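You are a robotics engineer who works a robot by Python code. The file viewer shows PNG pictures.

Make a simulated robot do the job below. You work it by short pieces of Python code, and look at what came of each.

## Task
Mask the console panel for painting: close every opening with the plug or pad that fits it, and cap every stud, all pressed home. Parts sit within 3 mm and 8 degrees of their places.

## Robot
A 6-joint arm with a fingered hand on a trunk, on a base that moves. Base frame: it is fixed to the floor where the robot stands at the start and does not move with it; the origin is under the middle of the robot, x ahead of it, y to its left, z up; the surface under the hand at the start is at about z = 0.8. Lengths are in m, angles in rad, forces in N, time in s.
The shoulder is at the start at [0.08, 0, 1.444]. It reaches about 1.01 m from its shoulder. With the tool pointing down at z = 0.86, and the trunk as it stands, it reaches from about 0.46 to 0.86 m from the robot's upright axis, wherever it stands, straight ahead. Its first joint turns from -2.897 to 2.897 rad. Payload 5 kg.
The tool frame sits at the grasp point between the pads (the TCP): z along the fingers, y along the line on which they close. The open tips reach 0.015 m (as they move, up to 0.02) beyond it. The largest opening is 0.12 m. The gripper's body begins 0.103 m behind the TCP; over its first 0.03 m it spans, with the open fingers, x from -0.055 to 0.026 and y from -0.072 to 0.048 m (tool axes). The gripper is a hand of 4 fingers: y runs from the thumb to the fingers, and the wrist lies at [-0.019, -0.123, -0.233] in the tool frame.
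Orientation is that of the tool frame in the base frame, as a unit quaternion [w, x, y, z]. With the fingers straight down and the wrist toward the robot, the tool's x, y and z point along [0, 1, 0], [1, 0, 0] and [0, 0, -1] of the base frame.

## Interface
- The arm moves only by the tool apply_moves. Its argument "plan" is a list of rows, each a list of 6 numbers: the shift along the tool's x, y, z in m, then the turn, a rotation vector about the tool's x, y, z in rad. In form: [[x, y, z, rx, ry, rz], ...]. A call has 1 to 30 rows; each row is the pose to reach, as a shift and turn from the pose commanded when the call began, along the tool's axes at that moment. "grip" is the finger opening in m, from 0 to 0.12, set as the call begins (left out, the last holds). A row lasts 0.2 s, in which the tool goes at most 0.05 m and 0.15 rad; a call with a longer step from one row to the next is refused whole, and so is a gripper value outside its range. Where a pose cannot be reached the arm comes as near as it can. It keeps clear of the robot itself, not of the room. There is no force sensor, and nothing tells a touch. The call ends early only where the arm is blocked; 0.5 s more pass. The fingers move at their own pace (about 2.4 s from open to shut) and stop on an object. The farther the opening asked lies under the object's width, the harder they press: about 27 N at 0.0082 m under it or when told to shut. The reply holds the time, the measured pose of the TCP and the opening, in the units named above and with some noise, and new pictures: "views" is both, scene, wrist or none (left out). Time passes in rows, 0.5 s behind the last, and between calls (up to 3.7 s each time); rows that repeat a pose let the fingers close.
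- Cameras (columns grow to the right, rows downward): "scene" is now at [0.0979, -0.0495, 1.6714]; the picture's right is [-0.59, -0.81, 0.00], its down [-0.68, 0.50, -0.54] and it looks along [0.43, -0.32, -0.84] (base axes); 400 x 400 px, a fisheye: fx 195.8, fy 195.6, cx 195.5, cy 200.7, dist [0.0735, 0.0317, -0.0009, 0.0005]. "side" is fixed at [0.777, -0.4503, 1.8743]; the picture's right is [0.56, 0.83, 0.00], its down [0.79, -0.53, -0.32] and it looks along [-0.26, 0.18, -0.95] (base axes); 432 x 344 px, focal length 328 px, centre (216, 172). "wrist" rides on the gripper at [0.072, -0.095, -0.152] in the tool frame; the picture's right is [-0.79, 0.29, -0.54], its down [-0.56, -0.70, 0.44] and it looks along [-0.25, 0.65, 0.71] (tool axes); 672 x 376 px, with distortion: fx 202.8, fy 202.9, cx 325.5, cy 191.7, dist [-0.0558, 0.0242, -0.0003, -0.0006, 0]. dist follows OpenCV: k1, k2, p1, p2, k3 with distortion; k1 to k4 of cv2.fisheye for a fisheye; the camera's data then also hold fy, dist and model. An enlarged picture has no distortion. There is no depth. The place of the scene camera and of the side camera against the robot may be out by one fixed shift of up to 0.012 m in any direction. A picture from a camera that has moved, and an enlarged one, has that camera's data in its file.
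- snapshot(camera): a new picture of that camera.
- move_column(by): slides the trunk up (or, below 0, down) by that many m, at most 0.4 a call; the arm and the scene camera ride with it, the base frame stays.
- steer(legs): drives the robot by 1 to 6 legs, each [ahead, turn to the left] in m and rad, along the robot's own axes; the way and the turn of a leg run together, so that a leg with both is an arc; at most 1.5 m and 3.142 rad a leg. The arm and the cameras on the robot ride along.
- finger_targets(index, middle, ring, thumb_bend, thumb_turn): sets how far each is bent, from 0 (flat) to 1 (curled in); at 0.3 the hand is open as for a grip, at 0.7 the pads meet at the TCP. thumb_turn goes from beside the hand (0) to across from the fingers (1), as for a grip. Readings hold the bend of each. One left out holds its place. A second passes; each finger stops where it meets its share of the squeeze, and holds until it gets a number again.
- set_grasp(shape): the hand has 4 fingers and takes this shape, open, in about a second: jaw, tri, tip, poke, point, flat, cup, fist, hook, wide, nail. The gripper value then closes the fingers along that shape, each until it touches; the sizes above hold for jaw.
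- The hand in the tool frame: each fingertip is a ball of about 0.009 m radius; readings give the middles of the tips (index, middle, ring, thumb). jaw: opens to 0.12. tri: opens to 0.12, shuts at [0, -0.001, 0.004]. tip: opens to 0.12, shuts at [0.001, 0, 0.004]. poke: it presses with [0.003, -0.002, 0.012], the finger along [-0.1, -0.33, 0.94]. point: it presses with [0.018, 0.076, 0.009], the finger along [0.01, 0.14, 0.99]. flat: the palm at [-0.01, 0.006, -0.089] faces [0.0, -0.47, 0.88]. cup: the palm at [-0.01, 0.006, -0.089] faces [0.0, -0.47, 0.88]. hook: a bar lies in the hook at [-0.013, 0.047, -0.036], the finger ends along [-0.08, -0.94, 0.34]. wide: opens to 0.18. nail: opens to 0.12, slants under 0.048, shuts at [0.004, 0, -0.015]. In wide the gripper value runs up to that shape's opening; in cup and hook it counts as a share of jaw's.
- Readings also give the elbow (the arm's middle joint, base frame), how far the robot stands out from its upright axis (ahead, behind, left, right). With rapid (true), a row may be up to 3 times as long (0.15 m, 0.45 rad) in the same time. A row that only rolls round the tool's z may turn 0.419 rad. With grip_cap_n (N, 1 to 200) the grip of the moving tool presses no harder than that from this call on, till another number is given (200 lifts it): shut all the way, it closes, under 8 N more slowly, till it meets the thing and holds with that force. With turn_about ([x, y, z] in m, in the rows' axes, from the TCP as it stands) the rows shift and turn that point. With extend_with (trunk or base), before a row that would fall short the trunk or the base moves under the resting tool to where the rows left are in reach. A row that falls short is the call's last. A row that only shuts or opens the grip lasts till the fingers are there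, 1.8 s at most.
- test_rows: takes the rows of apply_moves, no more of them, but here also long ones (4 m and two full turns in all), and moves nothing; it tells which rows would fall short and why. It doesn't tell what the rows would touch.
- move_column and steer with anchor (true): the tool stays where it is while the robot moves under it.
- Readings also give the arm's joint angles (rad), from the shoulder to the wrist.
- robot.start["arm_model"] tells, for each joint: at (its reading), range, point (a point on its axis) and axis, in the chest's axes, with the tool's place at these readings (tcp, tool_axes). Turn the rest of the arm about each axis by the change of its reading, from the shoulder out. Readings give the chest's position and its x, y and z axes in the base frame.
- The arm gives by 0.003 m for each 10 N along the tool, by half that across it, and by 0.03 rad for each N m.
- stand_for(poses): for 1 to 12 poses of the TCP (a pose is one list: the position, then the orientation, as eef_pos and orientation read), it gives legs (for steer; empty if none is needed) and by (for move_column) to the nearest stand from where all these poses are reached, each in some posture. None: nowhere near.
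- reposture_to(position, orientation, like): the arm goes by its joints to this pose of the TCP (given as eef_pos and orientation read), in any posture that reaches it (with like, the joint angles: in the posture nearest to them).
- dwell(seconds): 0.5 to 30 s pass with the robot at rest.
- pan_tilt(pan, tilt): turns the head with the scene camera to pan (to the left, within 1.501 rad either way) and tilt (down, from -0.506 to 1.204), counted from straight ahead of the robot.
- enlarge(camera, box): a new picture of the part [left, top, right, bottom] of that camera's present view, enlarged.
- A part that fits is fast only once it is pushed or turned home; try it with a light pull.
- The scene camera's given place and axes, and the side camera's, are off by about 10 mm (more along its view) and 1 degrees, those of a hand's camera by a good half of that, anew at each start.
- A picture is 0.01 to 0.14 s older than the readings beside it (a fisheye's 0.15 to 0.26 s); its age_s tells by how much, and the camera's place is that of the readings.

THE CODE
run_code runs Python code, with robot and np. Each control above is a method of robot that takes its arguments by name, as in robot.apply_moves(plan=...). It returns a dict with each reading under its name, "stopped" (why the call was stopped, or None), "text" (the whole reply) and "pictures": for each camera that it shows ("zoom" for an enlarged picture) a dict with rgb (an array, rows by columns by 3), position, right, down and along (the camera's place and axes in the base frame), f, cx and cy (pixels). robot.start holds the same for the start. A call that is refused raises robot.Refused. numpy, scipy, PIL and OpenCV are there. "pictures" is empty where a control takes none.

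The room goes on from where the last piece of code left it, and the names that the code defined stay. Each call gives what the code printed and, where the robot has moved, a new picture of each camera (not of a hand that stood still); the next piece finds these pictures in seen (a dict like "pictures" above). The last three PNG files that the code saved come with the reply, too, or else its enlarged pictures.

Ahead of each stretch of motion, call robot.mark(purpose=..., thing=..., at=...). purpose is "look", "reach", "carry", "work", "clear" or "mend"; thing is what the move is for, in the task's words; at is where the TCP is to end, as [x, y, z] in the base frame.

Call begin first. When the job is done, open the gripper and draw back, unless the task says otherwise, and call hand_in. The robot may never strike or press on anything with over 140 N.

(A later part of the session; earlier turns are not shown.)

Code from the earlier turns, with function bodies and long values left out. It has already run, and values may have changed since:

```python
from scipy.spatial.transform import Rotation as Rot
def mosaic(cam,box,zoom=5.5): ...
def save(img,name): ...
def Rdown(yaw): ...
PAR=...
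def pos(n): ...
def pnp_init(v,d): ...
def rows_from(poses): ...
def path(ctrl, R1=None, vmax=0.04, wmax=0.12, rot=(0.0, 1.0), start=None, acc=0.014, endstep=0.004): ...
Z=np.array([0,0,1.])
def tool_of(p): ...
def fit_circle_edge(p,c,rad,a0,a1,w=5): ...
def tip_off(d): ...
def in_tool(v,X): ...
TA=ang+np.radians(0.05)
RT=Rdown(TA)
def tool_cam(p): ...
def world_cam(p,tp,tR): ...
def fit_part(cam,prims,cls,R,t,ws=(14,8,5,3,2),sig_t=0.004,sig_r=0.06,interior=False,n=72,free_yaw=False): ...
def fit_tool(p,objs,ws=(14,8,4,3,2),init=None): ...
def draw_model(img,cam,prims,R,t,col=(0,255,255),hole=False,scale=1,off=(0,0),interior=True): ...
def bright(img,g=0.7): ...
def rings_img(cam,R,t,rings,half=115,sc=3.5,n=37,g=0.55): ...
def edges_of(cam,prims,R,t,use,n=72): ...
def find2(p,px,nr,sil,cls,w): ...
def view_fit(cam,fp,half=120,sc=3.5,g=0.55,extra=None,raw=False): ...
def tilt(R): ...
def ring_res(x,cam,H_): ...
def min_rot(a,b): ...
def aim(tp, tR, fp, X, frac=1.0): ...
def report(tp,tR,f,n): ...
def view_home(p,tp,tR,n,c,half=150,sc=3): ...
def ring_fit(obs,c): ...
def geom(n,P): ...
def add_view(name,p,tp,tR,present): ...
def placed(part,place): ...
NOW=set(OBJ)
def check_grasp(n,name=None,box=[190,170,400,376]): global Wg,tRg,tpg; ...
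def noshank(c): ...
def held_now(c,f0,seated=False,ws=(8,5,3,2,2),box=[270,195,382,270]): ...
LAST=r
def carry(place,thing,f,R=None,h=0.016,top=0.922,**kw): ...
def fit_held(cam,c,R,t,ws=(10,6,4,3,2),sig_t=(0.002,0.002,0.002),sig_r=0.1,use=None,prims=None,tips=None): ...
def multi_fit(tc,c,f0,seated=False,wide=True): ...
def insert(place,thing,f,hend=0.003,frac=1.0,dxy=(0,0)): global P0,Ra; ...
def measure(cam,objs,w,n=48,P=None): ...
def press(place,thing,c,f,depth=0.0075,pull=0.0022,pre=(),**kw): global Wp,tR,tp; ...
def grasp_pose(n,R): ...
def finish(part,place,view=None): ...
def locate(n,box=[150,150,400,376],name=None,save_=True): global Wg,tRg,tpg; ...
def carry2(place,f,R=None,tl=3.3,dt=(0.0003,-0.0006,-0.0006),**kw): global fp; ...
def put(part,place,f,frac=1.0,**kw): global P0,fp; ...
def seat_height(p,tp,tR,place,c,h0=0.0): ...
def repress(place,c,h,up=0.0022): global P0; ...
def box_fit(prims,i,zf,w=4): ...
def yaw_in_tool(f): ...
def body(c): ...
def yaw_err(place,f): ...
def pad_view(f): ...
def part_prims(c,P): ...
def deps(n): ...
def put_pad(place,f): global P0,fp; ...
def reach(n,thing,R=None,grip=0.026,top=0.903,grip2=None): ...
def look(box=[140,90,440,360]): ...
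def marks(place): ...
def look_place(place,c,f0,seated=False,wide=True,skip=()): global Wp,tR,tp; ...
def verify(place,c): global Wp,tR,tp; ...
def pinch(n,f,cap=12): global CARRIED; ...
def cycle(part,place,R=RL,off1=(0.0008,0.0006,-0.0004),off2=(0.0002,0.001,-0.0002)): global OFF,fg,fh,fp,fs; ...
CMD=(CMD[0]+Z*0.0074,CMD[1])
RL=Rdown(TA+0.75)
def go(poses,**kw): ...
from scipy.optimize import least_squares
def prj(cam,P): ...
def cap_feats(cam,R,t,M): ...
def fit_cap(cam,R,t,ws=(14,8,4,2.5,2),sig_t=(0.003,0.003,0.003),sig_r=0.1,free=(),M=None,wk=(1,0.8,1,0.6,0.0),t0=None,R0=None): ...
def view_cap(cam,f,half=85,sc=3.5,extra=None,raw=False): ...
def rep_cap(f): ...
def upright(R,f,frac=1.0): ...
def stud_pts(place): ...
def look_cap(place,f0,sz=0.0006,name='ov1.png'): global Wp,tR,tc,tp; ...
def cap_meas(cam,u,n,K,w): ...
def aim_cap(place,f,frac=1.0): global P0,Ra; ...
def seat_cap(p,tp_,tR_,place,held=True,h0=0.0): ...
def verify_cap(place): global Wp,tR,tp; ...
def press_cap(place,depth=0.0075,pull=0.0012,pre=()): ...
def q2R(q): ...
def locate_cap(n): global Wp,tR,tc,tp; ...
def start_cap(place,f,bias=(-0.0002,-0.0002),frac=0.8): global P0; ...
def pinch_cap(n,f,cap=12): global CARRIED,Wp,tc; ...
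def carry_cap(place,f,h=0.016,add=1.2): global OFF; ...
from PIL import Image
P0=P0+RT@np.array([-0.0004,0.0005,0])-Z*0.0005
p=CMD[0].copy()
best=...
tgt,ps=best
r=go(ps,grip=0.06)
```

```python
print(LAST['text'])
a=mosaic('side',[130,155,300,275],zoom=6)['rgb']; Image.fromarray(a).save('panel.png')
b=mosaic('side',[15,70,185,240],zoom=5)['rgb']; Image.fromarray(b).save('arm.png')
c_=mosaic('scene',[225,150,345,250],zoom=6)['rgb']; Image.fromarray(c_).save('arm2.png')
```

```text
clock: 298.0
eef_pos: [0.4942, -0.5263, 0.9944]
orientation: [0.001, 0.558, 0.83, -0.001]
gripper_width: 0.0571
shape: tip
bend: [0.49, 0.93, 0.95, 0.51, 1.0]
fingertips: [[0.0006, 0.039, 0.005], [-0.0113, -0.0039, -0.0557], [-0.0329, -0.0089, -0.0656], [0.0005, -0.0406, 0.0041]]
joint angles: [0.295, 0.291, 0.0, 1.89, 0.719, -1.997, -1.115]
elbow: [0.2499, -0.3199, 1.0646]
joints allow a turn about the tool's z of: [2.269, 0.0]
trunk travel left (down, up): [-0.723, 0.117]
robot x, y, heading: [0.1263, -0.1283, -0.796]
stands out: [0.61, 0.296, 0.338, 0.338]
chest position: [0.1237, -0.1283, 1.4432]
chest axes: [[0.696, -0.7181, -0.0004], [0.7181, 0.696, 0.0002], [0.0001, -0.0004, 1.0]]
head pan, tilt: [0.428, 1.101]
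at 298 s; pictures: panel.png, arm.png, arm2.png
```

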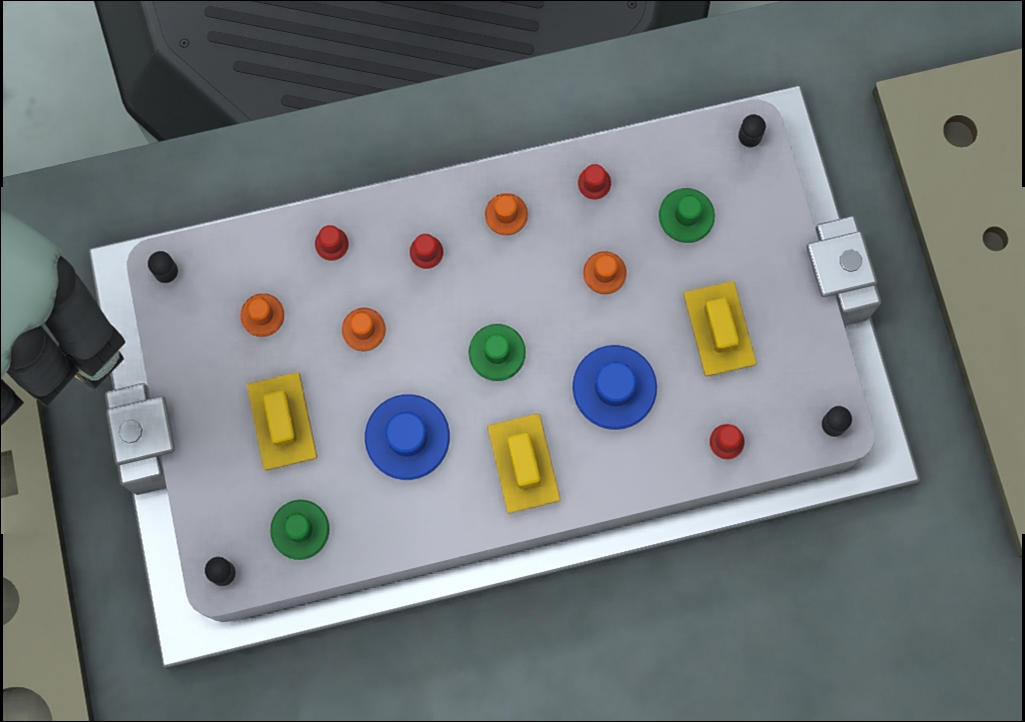

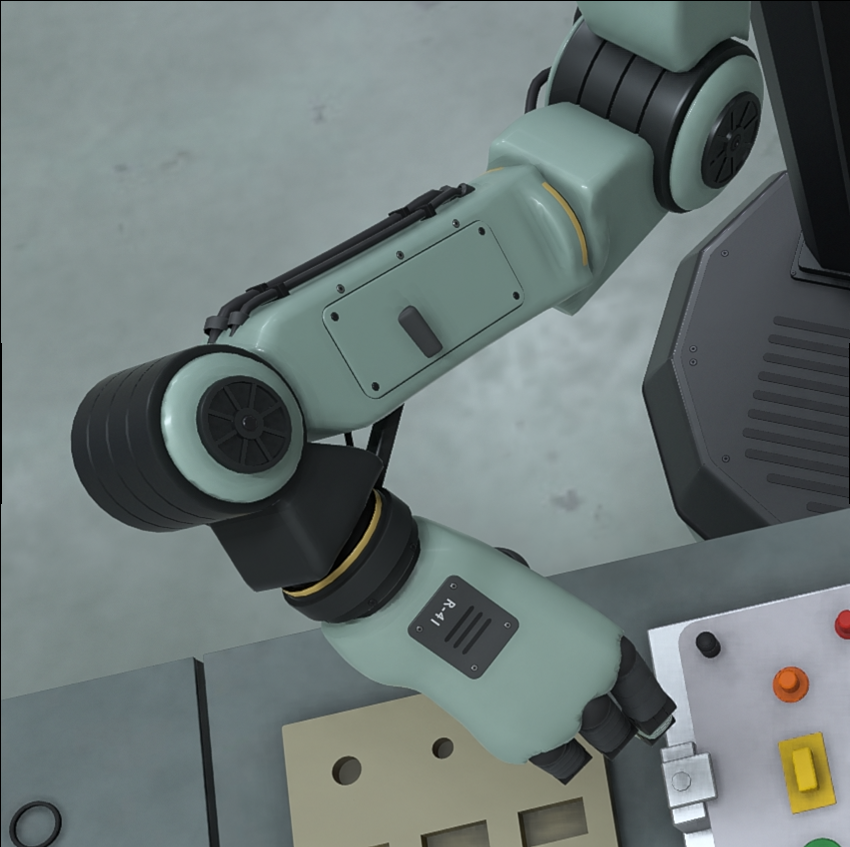

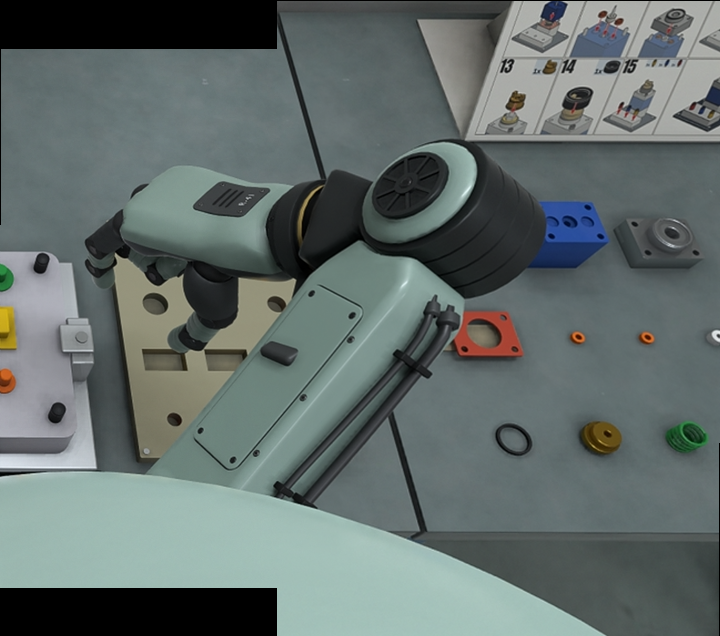

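```python
am=robot.start['arm_model']; print(am if len(str(am))<2500 else str(am)[:2500])
```

```text
{'at': [0.31538, 0.35081, 0.0, 2.26526, 0.20543, -1.98653, -0.17052], 'range': [[-2.86234, 2.86234], [-1.15192, 2.16421], [0.0, 0.0], [0.03491, 2.56563], [-2.86234, 2.86234], [-2.00713, 2.00713], [-3.00197, 3.00197]], 'point': [[0.0799, 0.0001, 0.1051], [0.0799, 0.0001, 0.0001], [0.1198, -0.013, -0.1146], [0.2475, -0.0546, -0.3689], [0.3312, -0.0819, -0.2942], [0.4414, -0.1179, -0.0943], [0.4835, -0.1179, -0.1502]], 'axis': [[0.0001, 0.0, -1.0], [-0.3101, -0.9507, 0.0], [0.0, 0.0, 0.0], [-0.3101, -0.9507, 0.0], [0.4768, -0.1555, 0.8651], [-0.1359, -0.9854, -0.1023], [0.6019, -0.0001, -0.7986]], 'slides': [False, False, False, False, False, False, False], 'tcp': [0.5643, -0.0984, -0.3273], 'tool_axes': [[0.0004, 1.0, 0.0001], [1.0, -0.0004, 0.0001], [0.0001, 0.0001, -1.0]]}
at 298 s; pictures: none, as the robot has not moved
```

```python
def fk(q):
    Rm=np.eye(3); t=np.zeros(3); pts=[]
    for i in range(7):
        pt=Rm@np.array(am['point'][i])+t; ax=Rm@np.array(am['axis'][i]); pts.append(pt)
        D=Rot.from_rotvec(ax*(q[i]-am['at'][i])).as_matrix(); t=D@(t-pt)+pt; Rm=D@Rm
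    C=np.array(LAST['chest axes']).T; c=np.array(LAST['chest position'])
    return C@(Rm@np.array(am['tcp'])+t)+c, C@Rm@np.array(am['tool_axes']).T, np.array(pts)@C.T+c
q0=np.array(LAST['joint angles']); p_,R_,pts=fk(q0); print(p_,LAST['eef_pos'],pts[3])
def ik(p,R):
    def res(x):
        q=np.insert(x,2,0); a,b,_=fk(q); return np.r_[(a-p)*5,Rot.from_matrix(b@R.T).as_rotvec()]
    return np.insert(least_squares(res,np.delete(q0,2)).x,2,0)
def camdist(q):
    a,b,pts=fk(q); c=a+b@np.array([0.072,-0.095,-0.152]); e,w=pts[4],pts[5]; s=np.clip((c-e)@(w-e)/((w-e)@(w-e)),0,1); return np.linalg.norm(c-e-s*(w-e))
print('now',camdist(q0), 'at s1',camdist(ik(pos('s1')+Z*0.02,RL)))
for left,ahead,up,yaw in [(0,0,0,0.45),(0,0,0,0.3),(0,0,0,0.15),(0,0.03,0,0.3),(0,0.05,0,0.3),(0,0.05,0,0.0),(0,0,0,0.0)]:
    tg=CMD[0]+Z*up+RT@np.array([left,ahead,0]); q=ik(tg,Rdown(TA+yaw))
    ps=path([tg+1e-5],Rdown(TA+yaw),rot=(0.0,1.0)) if (left or ahead or up) else [(tg,Rdown(TA+y_)) for y_ in np.linspace(0.75,yaw,7)[1:]]
    print(left,ahead,up,yaw,'dist %.3f'%camdist(q),np.round(q,2),len(ps),robot.test_rows(plan=rows_from(ps))['text'][:60].replace('\n',' '))
```

```text
[ 0.4938 -0.5257  0.9942] [0.4942, -0.5263, 0.9944] [ 0.2497 -0.3224  1.0643]
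now 0.03905371909374126 at s1 0.06323734012271102
0 0 0 0.45 dist 0.064 [ 0.29  0.21  0.    2.01  0.62 -1.87 -0.88] 6 every row is in reach fingertips at the last pose, as now be
0 0 0 0.3 dist 0.077 [ 0.27  0.17  0.    2.06  0.55 -1.81 -0.76] 6 every row is in reach fingertips at the last pose, as now be
0 0 0 0.15 dist 0.088 [ 0.25  0.13  0.    2.11  0.47 -1.75 -0.63] 6 every row is in reach fingertips at the last pose, as now be
0 0.03 0 0.3 dist 0.081 [ 0.23  0.22  0.    1.99  0.53 -1.77 -0.74] 7 every row is in reach fingertips at the last pose, as now be
0 0.05 0 0.3 dist 0.083 [ 0.2   0.25  0.    1.94  0.51 -1.75 -0.73] 7 every row is in reach fingertips at the last pose, as now be
0 0.05 0 0.0 dist 0.104 [ 0.15  0.19  0.    2.03  0.34 -1.66 -0.45] 10 every row is in reach fingertips at the last pose, as now be
0 0 0 0.0 dist 0.099 [ 0.22  0.1   0.    2.15  0.38 -1.7  -0.5 ] 6 every row is in reach fingertips at the last pose, as now be
at 298 s; pictures: scene, wrist, side
```

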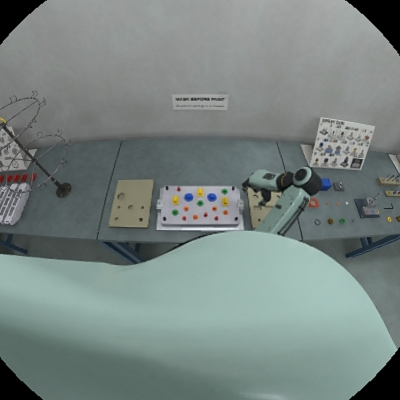

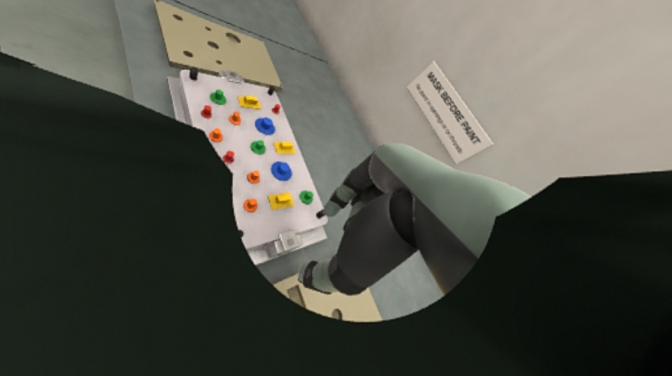

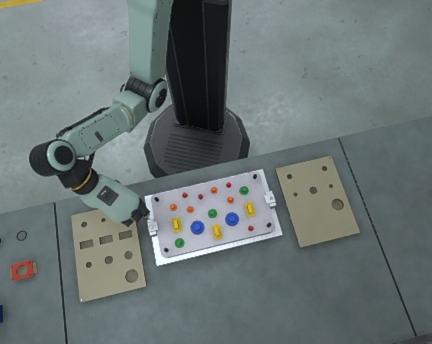

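```python
tg=CMD[0].copy()
robot.mark(purpose='mend',thing='hand camera clear of the forearm',at=list(map(float,tg)))
r=go([(tg,Rdown(TA+y_)) for y_ in (0.68,0.55,0.41,0.27,0.14,0.05)])
W2=mosaic('wrist',[60,20,380,330],zoom=5)
im=W2['rgb']; Image.fromarray(im).resize((1200,int(1200*im.shape[0]/im.shape[1])),Image.LANCZOS).save('all.png')
tp2,tR2=fit_tool(W2,[n for n in NOW if n.startswith('P_')])
for pl in ['r1','r2','r3','r4','o1','o2','o3','o4','g1','g2','g3','b1','b2','p1','p2','p3']:
    try: seat_height(W2,tp2,tR2,pl,'y' if pl[0]=='p' else pl[0])
    except Exception as e: print(pl,e)
for pl in ['s1','s2','s3','s4']:
    try: seat_cap(W2,tp2,tR2,pl,held=False)
    except Exception as e: print(pl,e)
```

```text
t 299.6 rows 6 err(tool) mm [ 0.1  1.1 -0.9] mrad [-4.7  6.5 -3.7] w 0.0571 
  tool fit: objs ['P_b1', 'P_b2', 'P_g2', 'P_g3', 'P_o1', 'P_o2', 'P_o3', 'P_o4', 'P_p1', 'P_p2', 'P_p3', 'P_r1', 'P_r2', 'P_r4'] med 0.28 shift [-0.  -0.2  0.1 -2.2  1.  -1.2] sd [0.17 0.17 0.28]
  SEAT r1 height 0.36 mm tilt [ 1.1 -0.6] score 136 med 0.26
  SEAT r2 height -0.13 mm tilt [-0.1 -0.1] score 138 med 0.33
  SEAT r3 height -0.13 mm tilt [-0.2  0.2] score 16 med 0.08
  SEAT r4 height 0.06 mm tilt [ 0.6 -1. ] score 179 med 0.25
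  SEAT o1 height -0.02 mm tilt [0.4 0.6] score 153 med 0.28
  SEAT o2 height -0.39 mm tilt [ 0.3 -0.4] score 142 med 0.38
  SEAT o3 height -0.09 mm tilt [-0.2 -1.5] score 163 med 0.18
  SEAT o4 height -0.20 mm tilt [ 0.7 -0.1] score 164 med 0.26
  SEAT g1 height 0.00 mm tilt [0. 0.] score 0 med 9.00
  SEAT g2 height -0.18 mm tilt [0.3 0.2] score 146 med 0.28
  SEAT g3 height -0.16 mm tilt [0.3 0.4] score 152 med 0.25
  SEAT b1 height -0.02 mm tilt [0.1 0.3] score 139 med 0.31
  SEAT b2 height 0.01 mm tilt [0.3 0.1] score 168 med 0.26
  SEAT p1 height 0.95 mm tilt [0.2 2.4] score 105 med 0.29
  SEAT p2 height 0.43 mm tilt [2.  0.8] score 82 med 0.84
  SEAT p3 height 0.09 mm tilt [-1.5  1.8] score 92 med 0.47
  SEAT s1 height 0.69 mm tilt [ 0.1 -0.1] off [ 0.17 -0.08] score 108 [28, 31, 23, 10, 16] med 0.10
numpy/_core/fromnumeric.py:3860: RuntimeWarning: Mean of empty slice.
  return _methods._mean(a, axis=axis, dtype=dtype,
numpy/_core/_methods.py:144: RuntimeWarning: invalid value encountered in scalar divide
  ret = ret.dtype.type(ret / rcount)
  SEAT s2 height -0.00 mm tilt [ 0. -0.] off [ 0. -0.] score 1 [0, 0, 1, 0, 0] med 0.00
  SEAT s3 height 0.38 mm tilt [-0.2 -0.3] off [-0.08  0.12] score 114 [25, 31, 28, 21, 9] med 0.08
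  SEAT s4 height 0.55 mm tilt [ 0.2 -0.8] off [-0.08 -0.02] score 118 [31, 31, 28, 18, 10] med 0.06
at 300 s; pictures: scene, wrist, side, all.png
```

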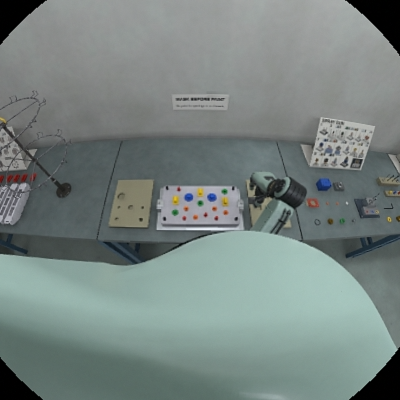

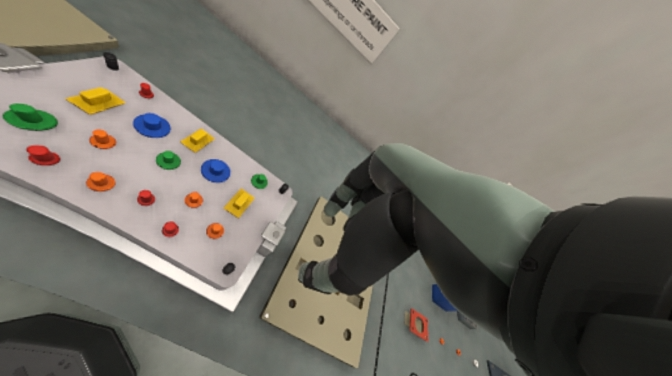

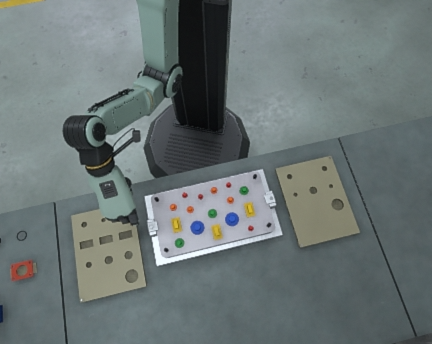

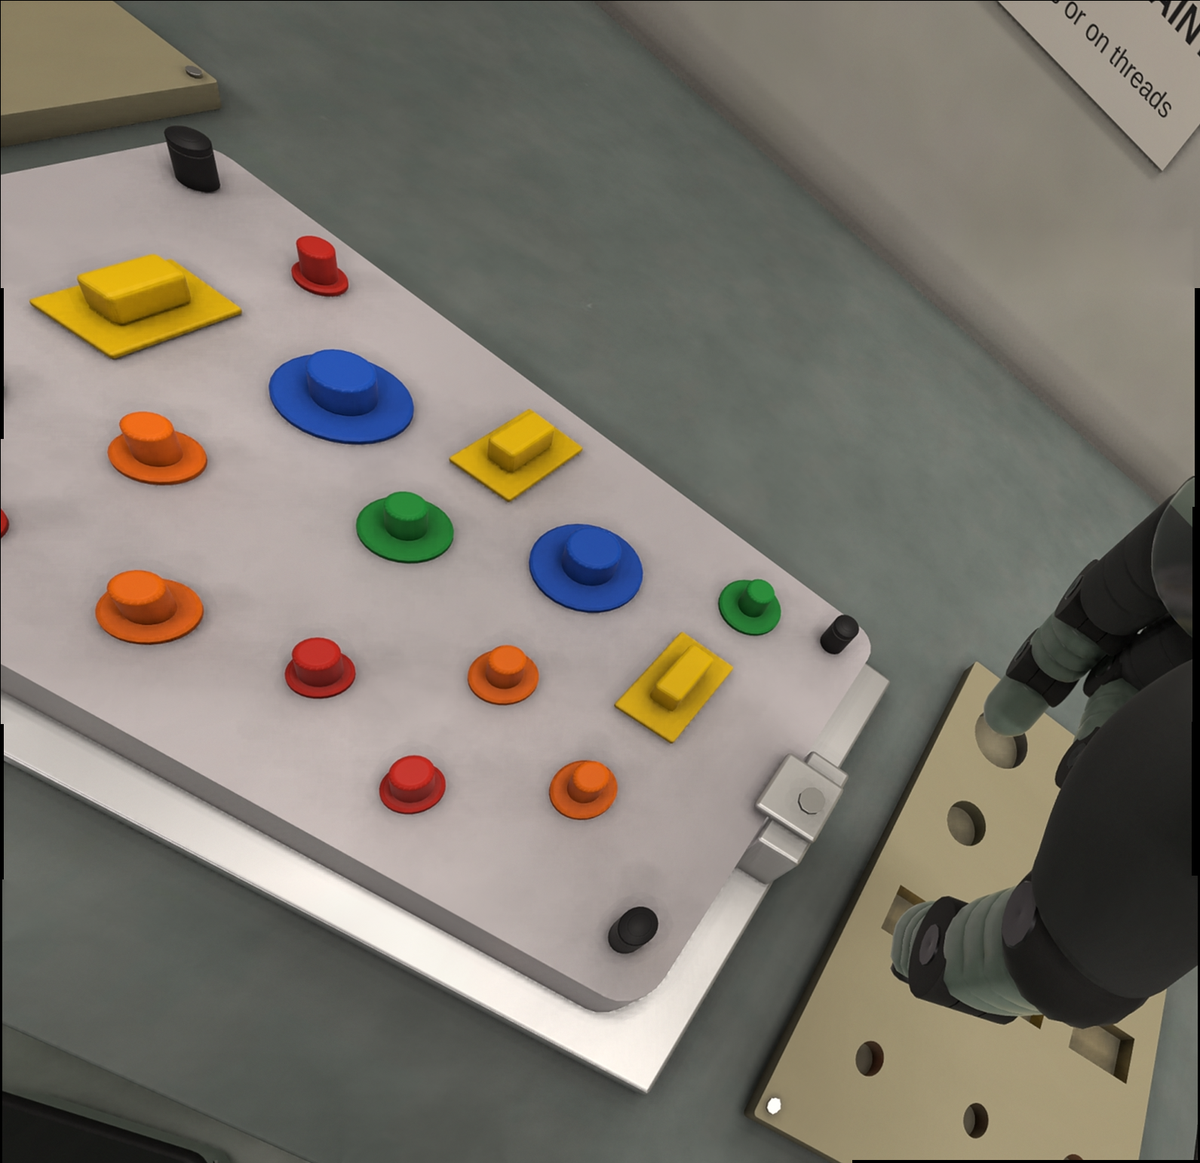

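```python
cam=world_cam(W2,tp2,tR2); ims=[]
for pl in ['p1','p2','p3']:
    for st,sr in [([0.002,0.002,0.00005],0.002),([0.002,0.002,0.004],0.03)]:
        f=fit_held(cam,'y',geom(pl,PAR)[1],pos(pl),ws=(6,4,2,2),sig_t=st,sig_r=sr,prims=noshank('y'))
        print(pl,'flush held' if sr<0.01 else 'free      ',np.round(RT.T@(f['t']-pos(pl))*1000*[1,1,-1],2),np.round(tilt(RT.T@f['R']),1),'score %.0f med %.2f'%(f['score'],f['med']))
    ims.append(view_fit(cam,f,half=130,sc=1.7,raw=True))
save(np.concatenate(ims,1),'ov1.png')
```

```text
p1 flush held [-0.04  0.07  0.  ] [ 0. -0.] score 99 med 0.47
p1 free       [-0.12 -0.58  1.28] [0.4 0.4] score 104 med 0.37
p2 flush held [-0.06 -0.05 -0.  ] [ 0. -0.] score 76 med 0.55
p2 free       [ 1.09  1.3  -2.01] [ 1.5 -0.6] score 81 med 0.50
p3 flush held [-0.41  0.08 -0.  ] [-0.  0.] score 68 med 0.67
p3 free       [ 1.65  1.68 -2.15] [-0.9  1.2] score 101 med 0.50
at 300 s; pictures: ov1.png
```

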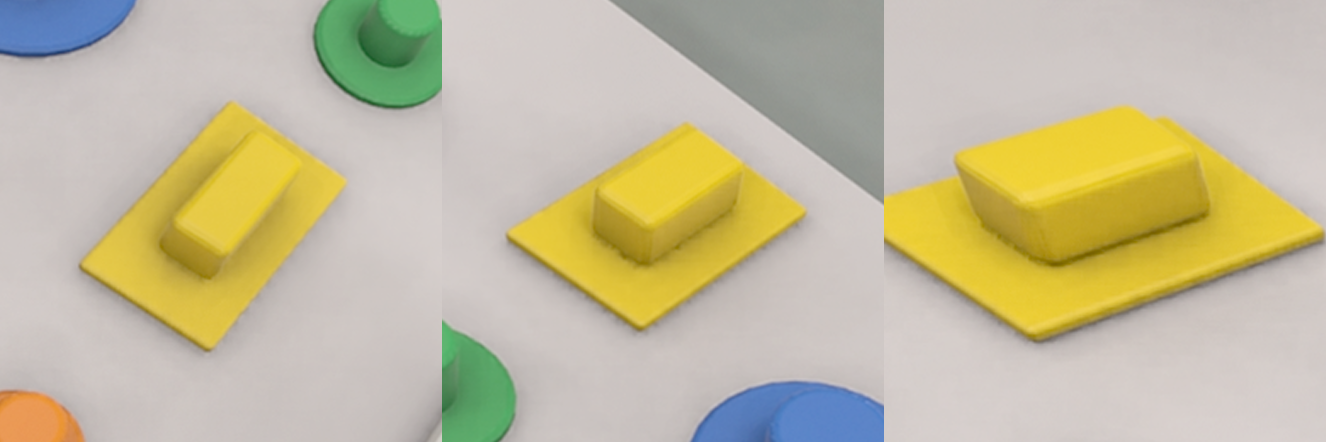

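Request:
hand_in()

```text
Handed in.
```

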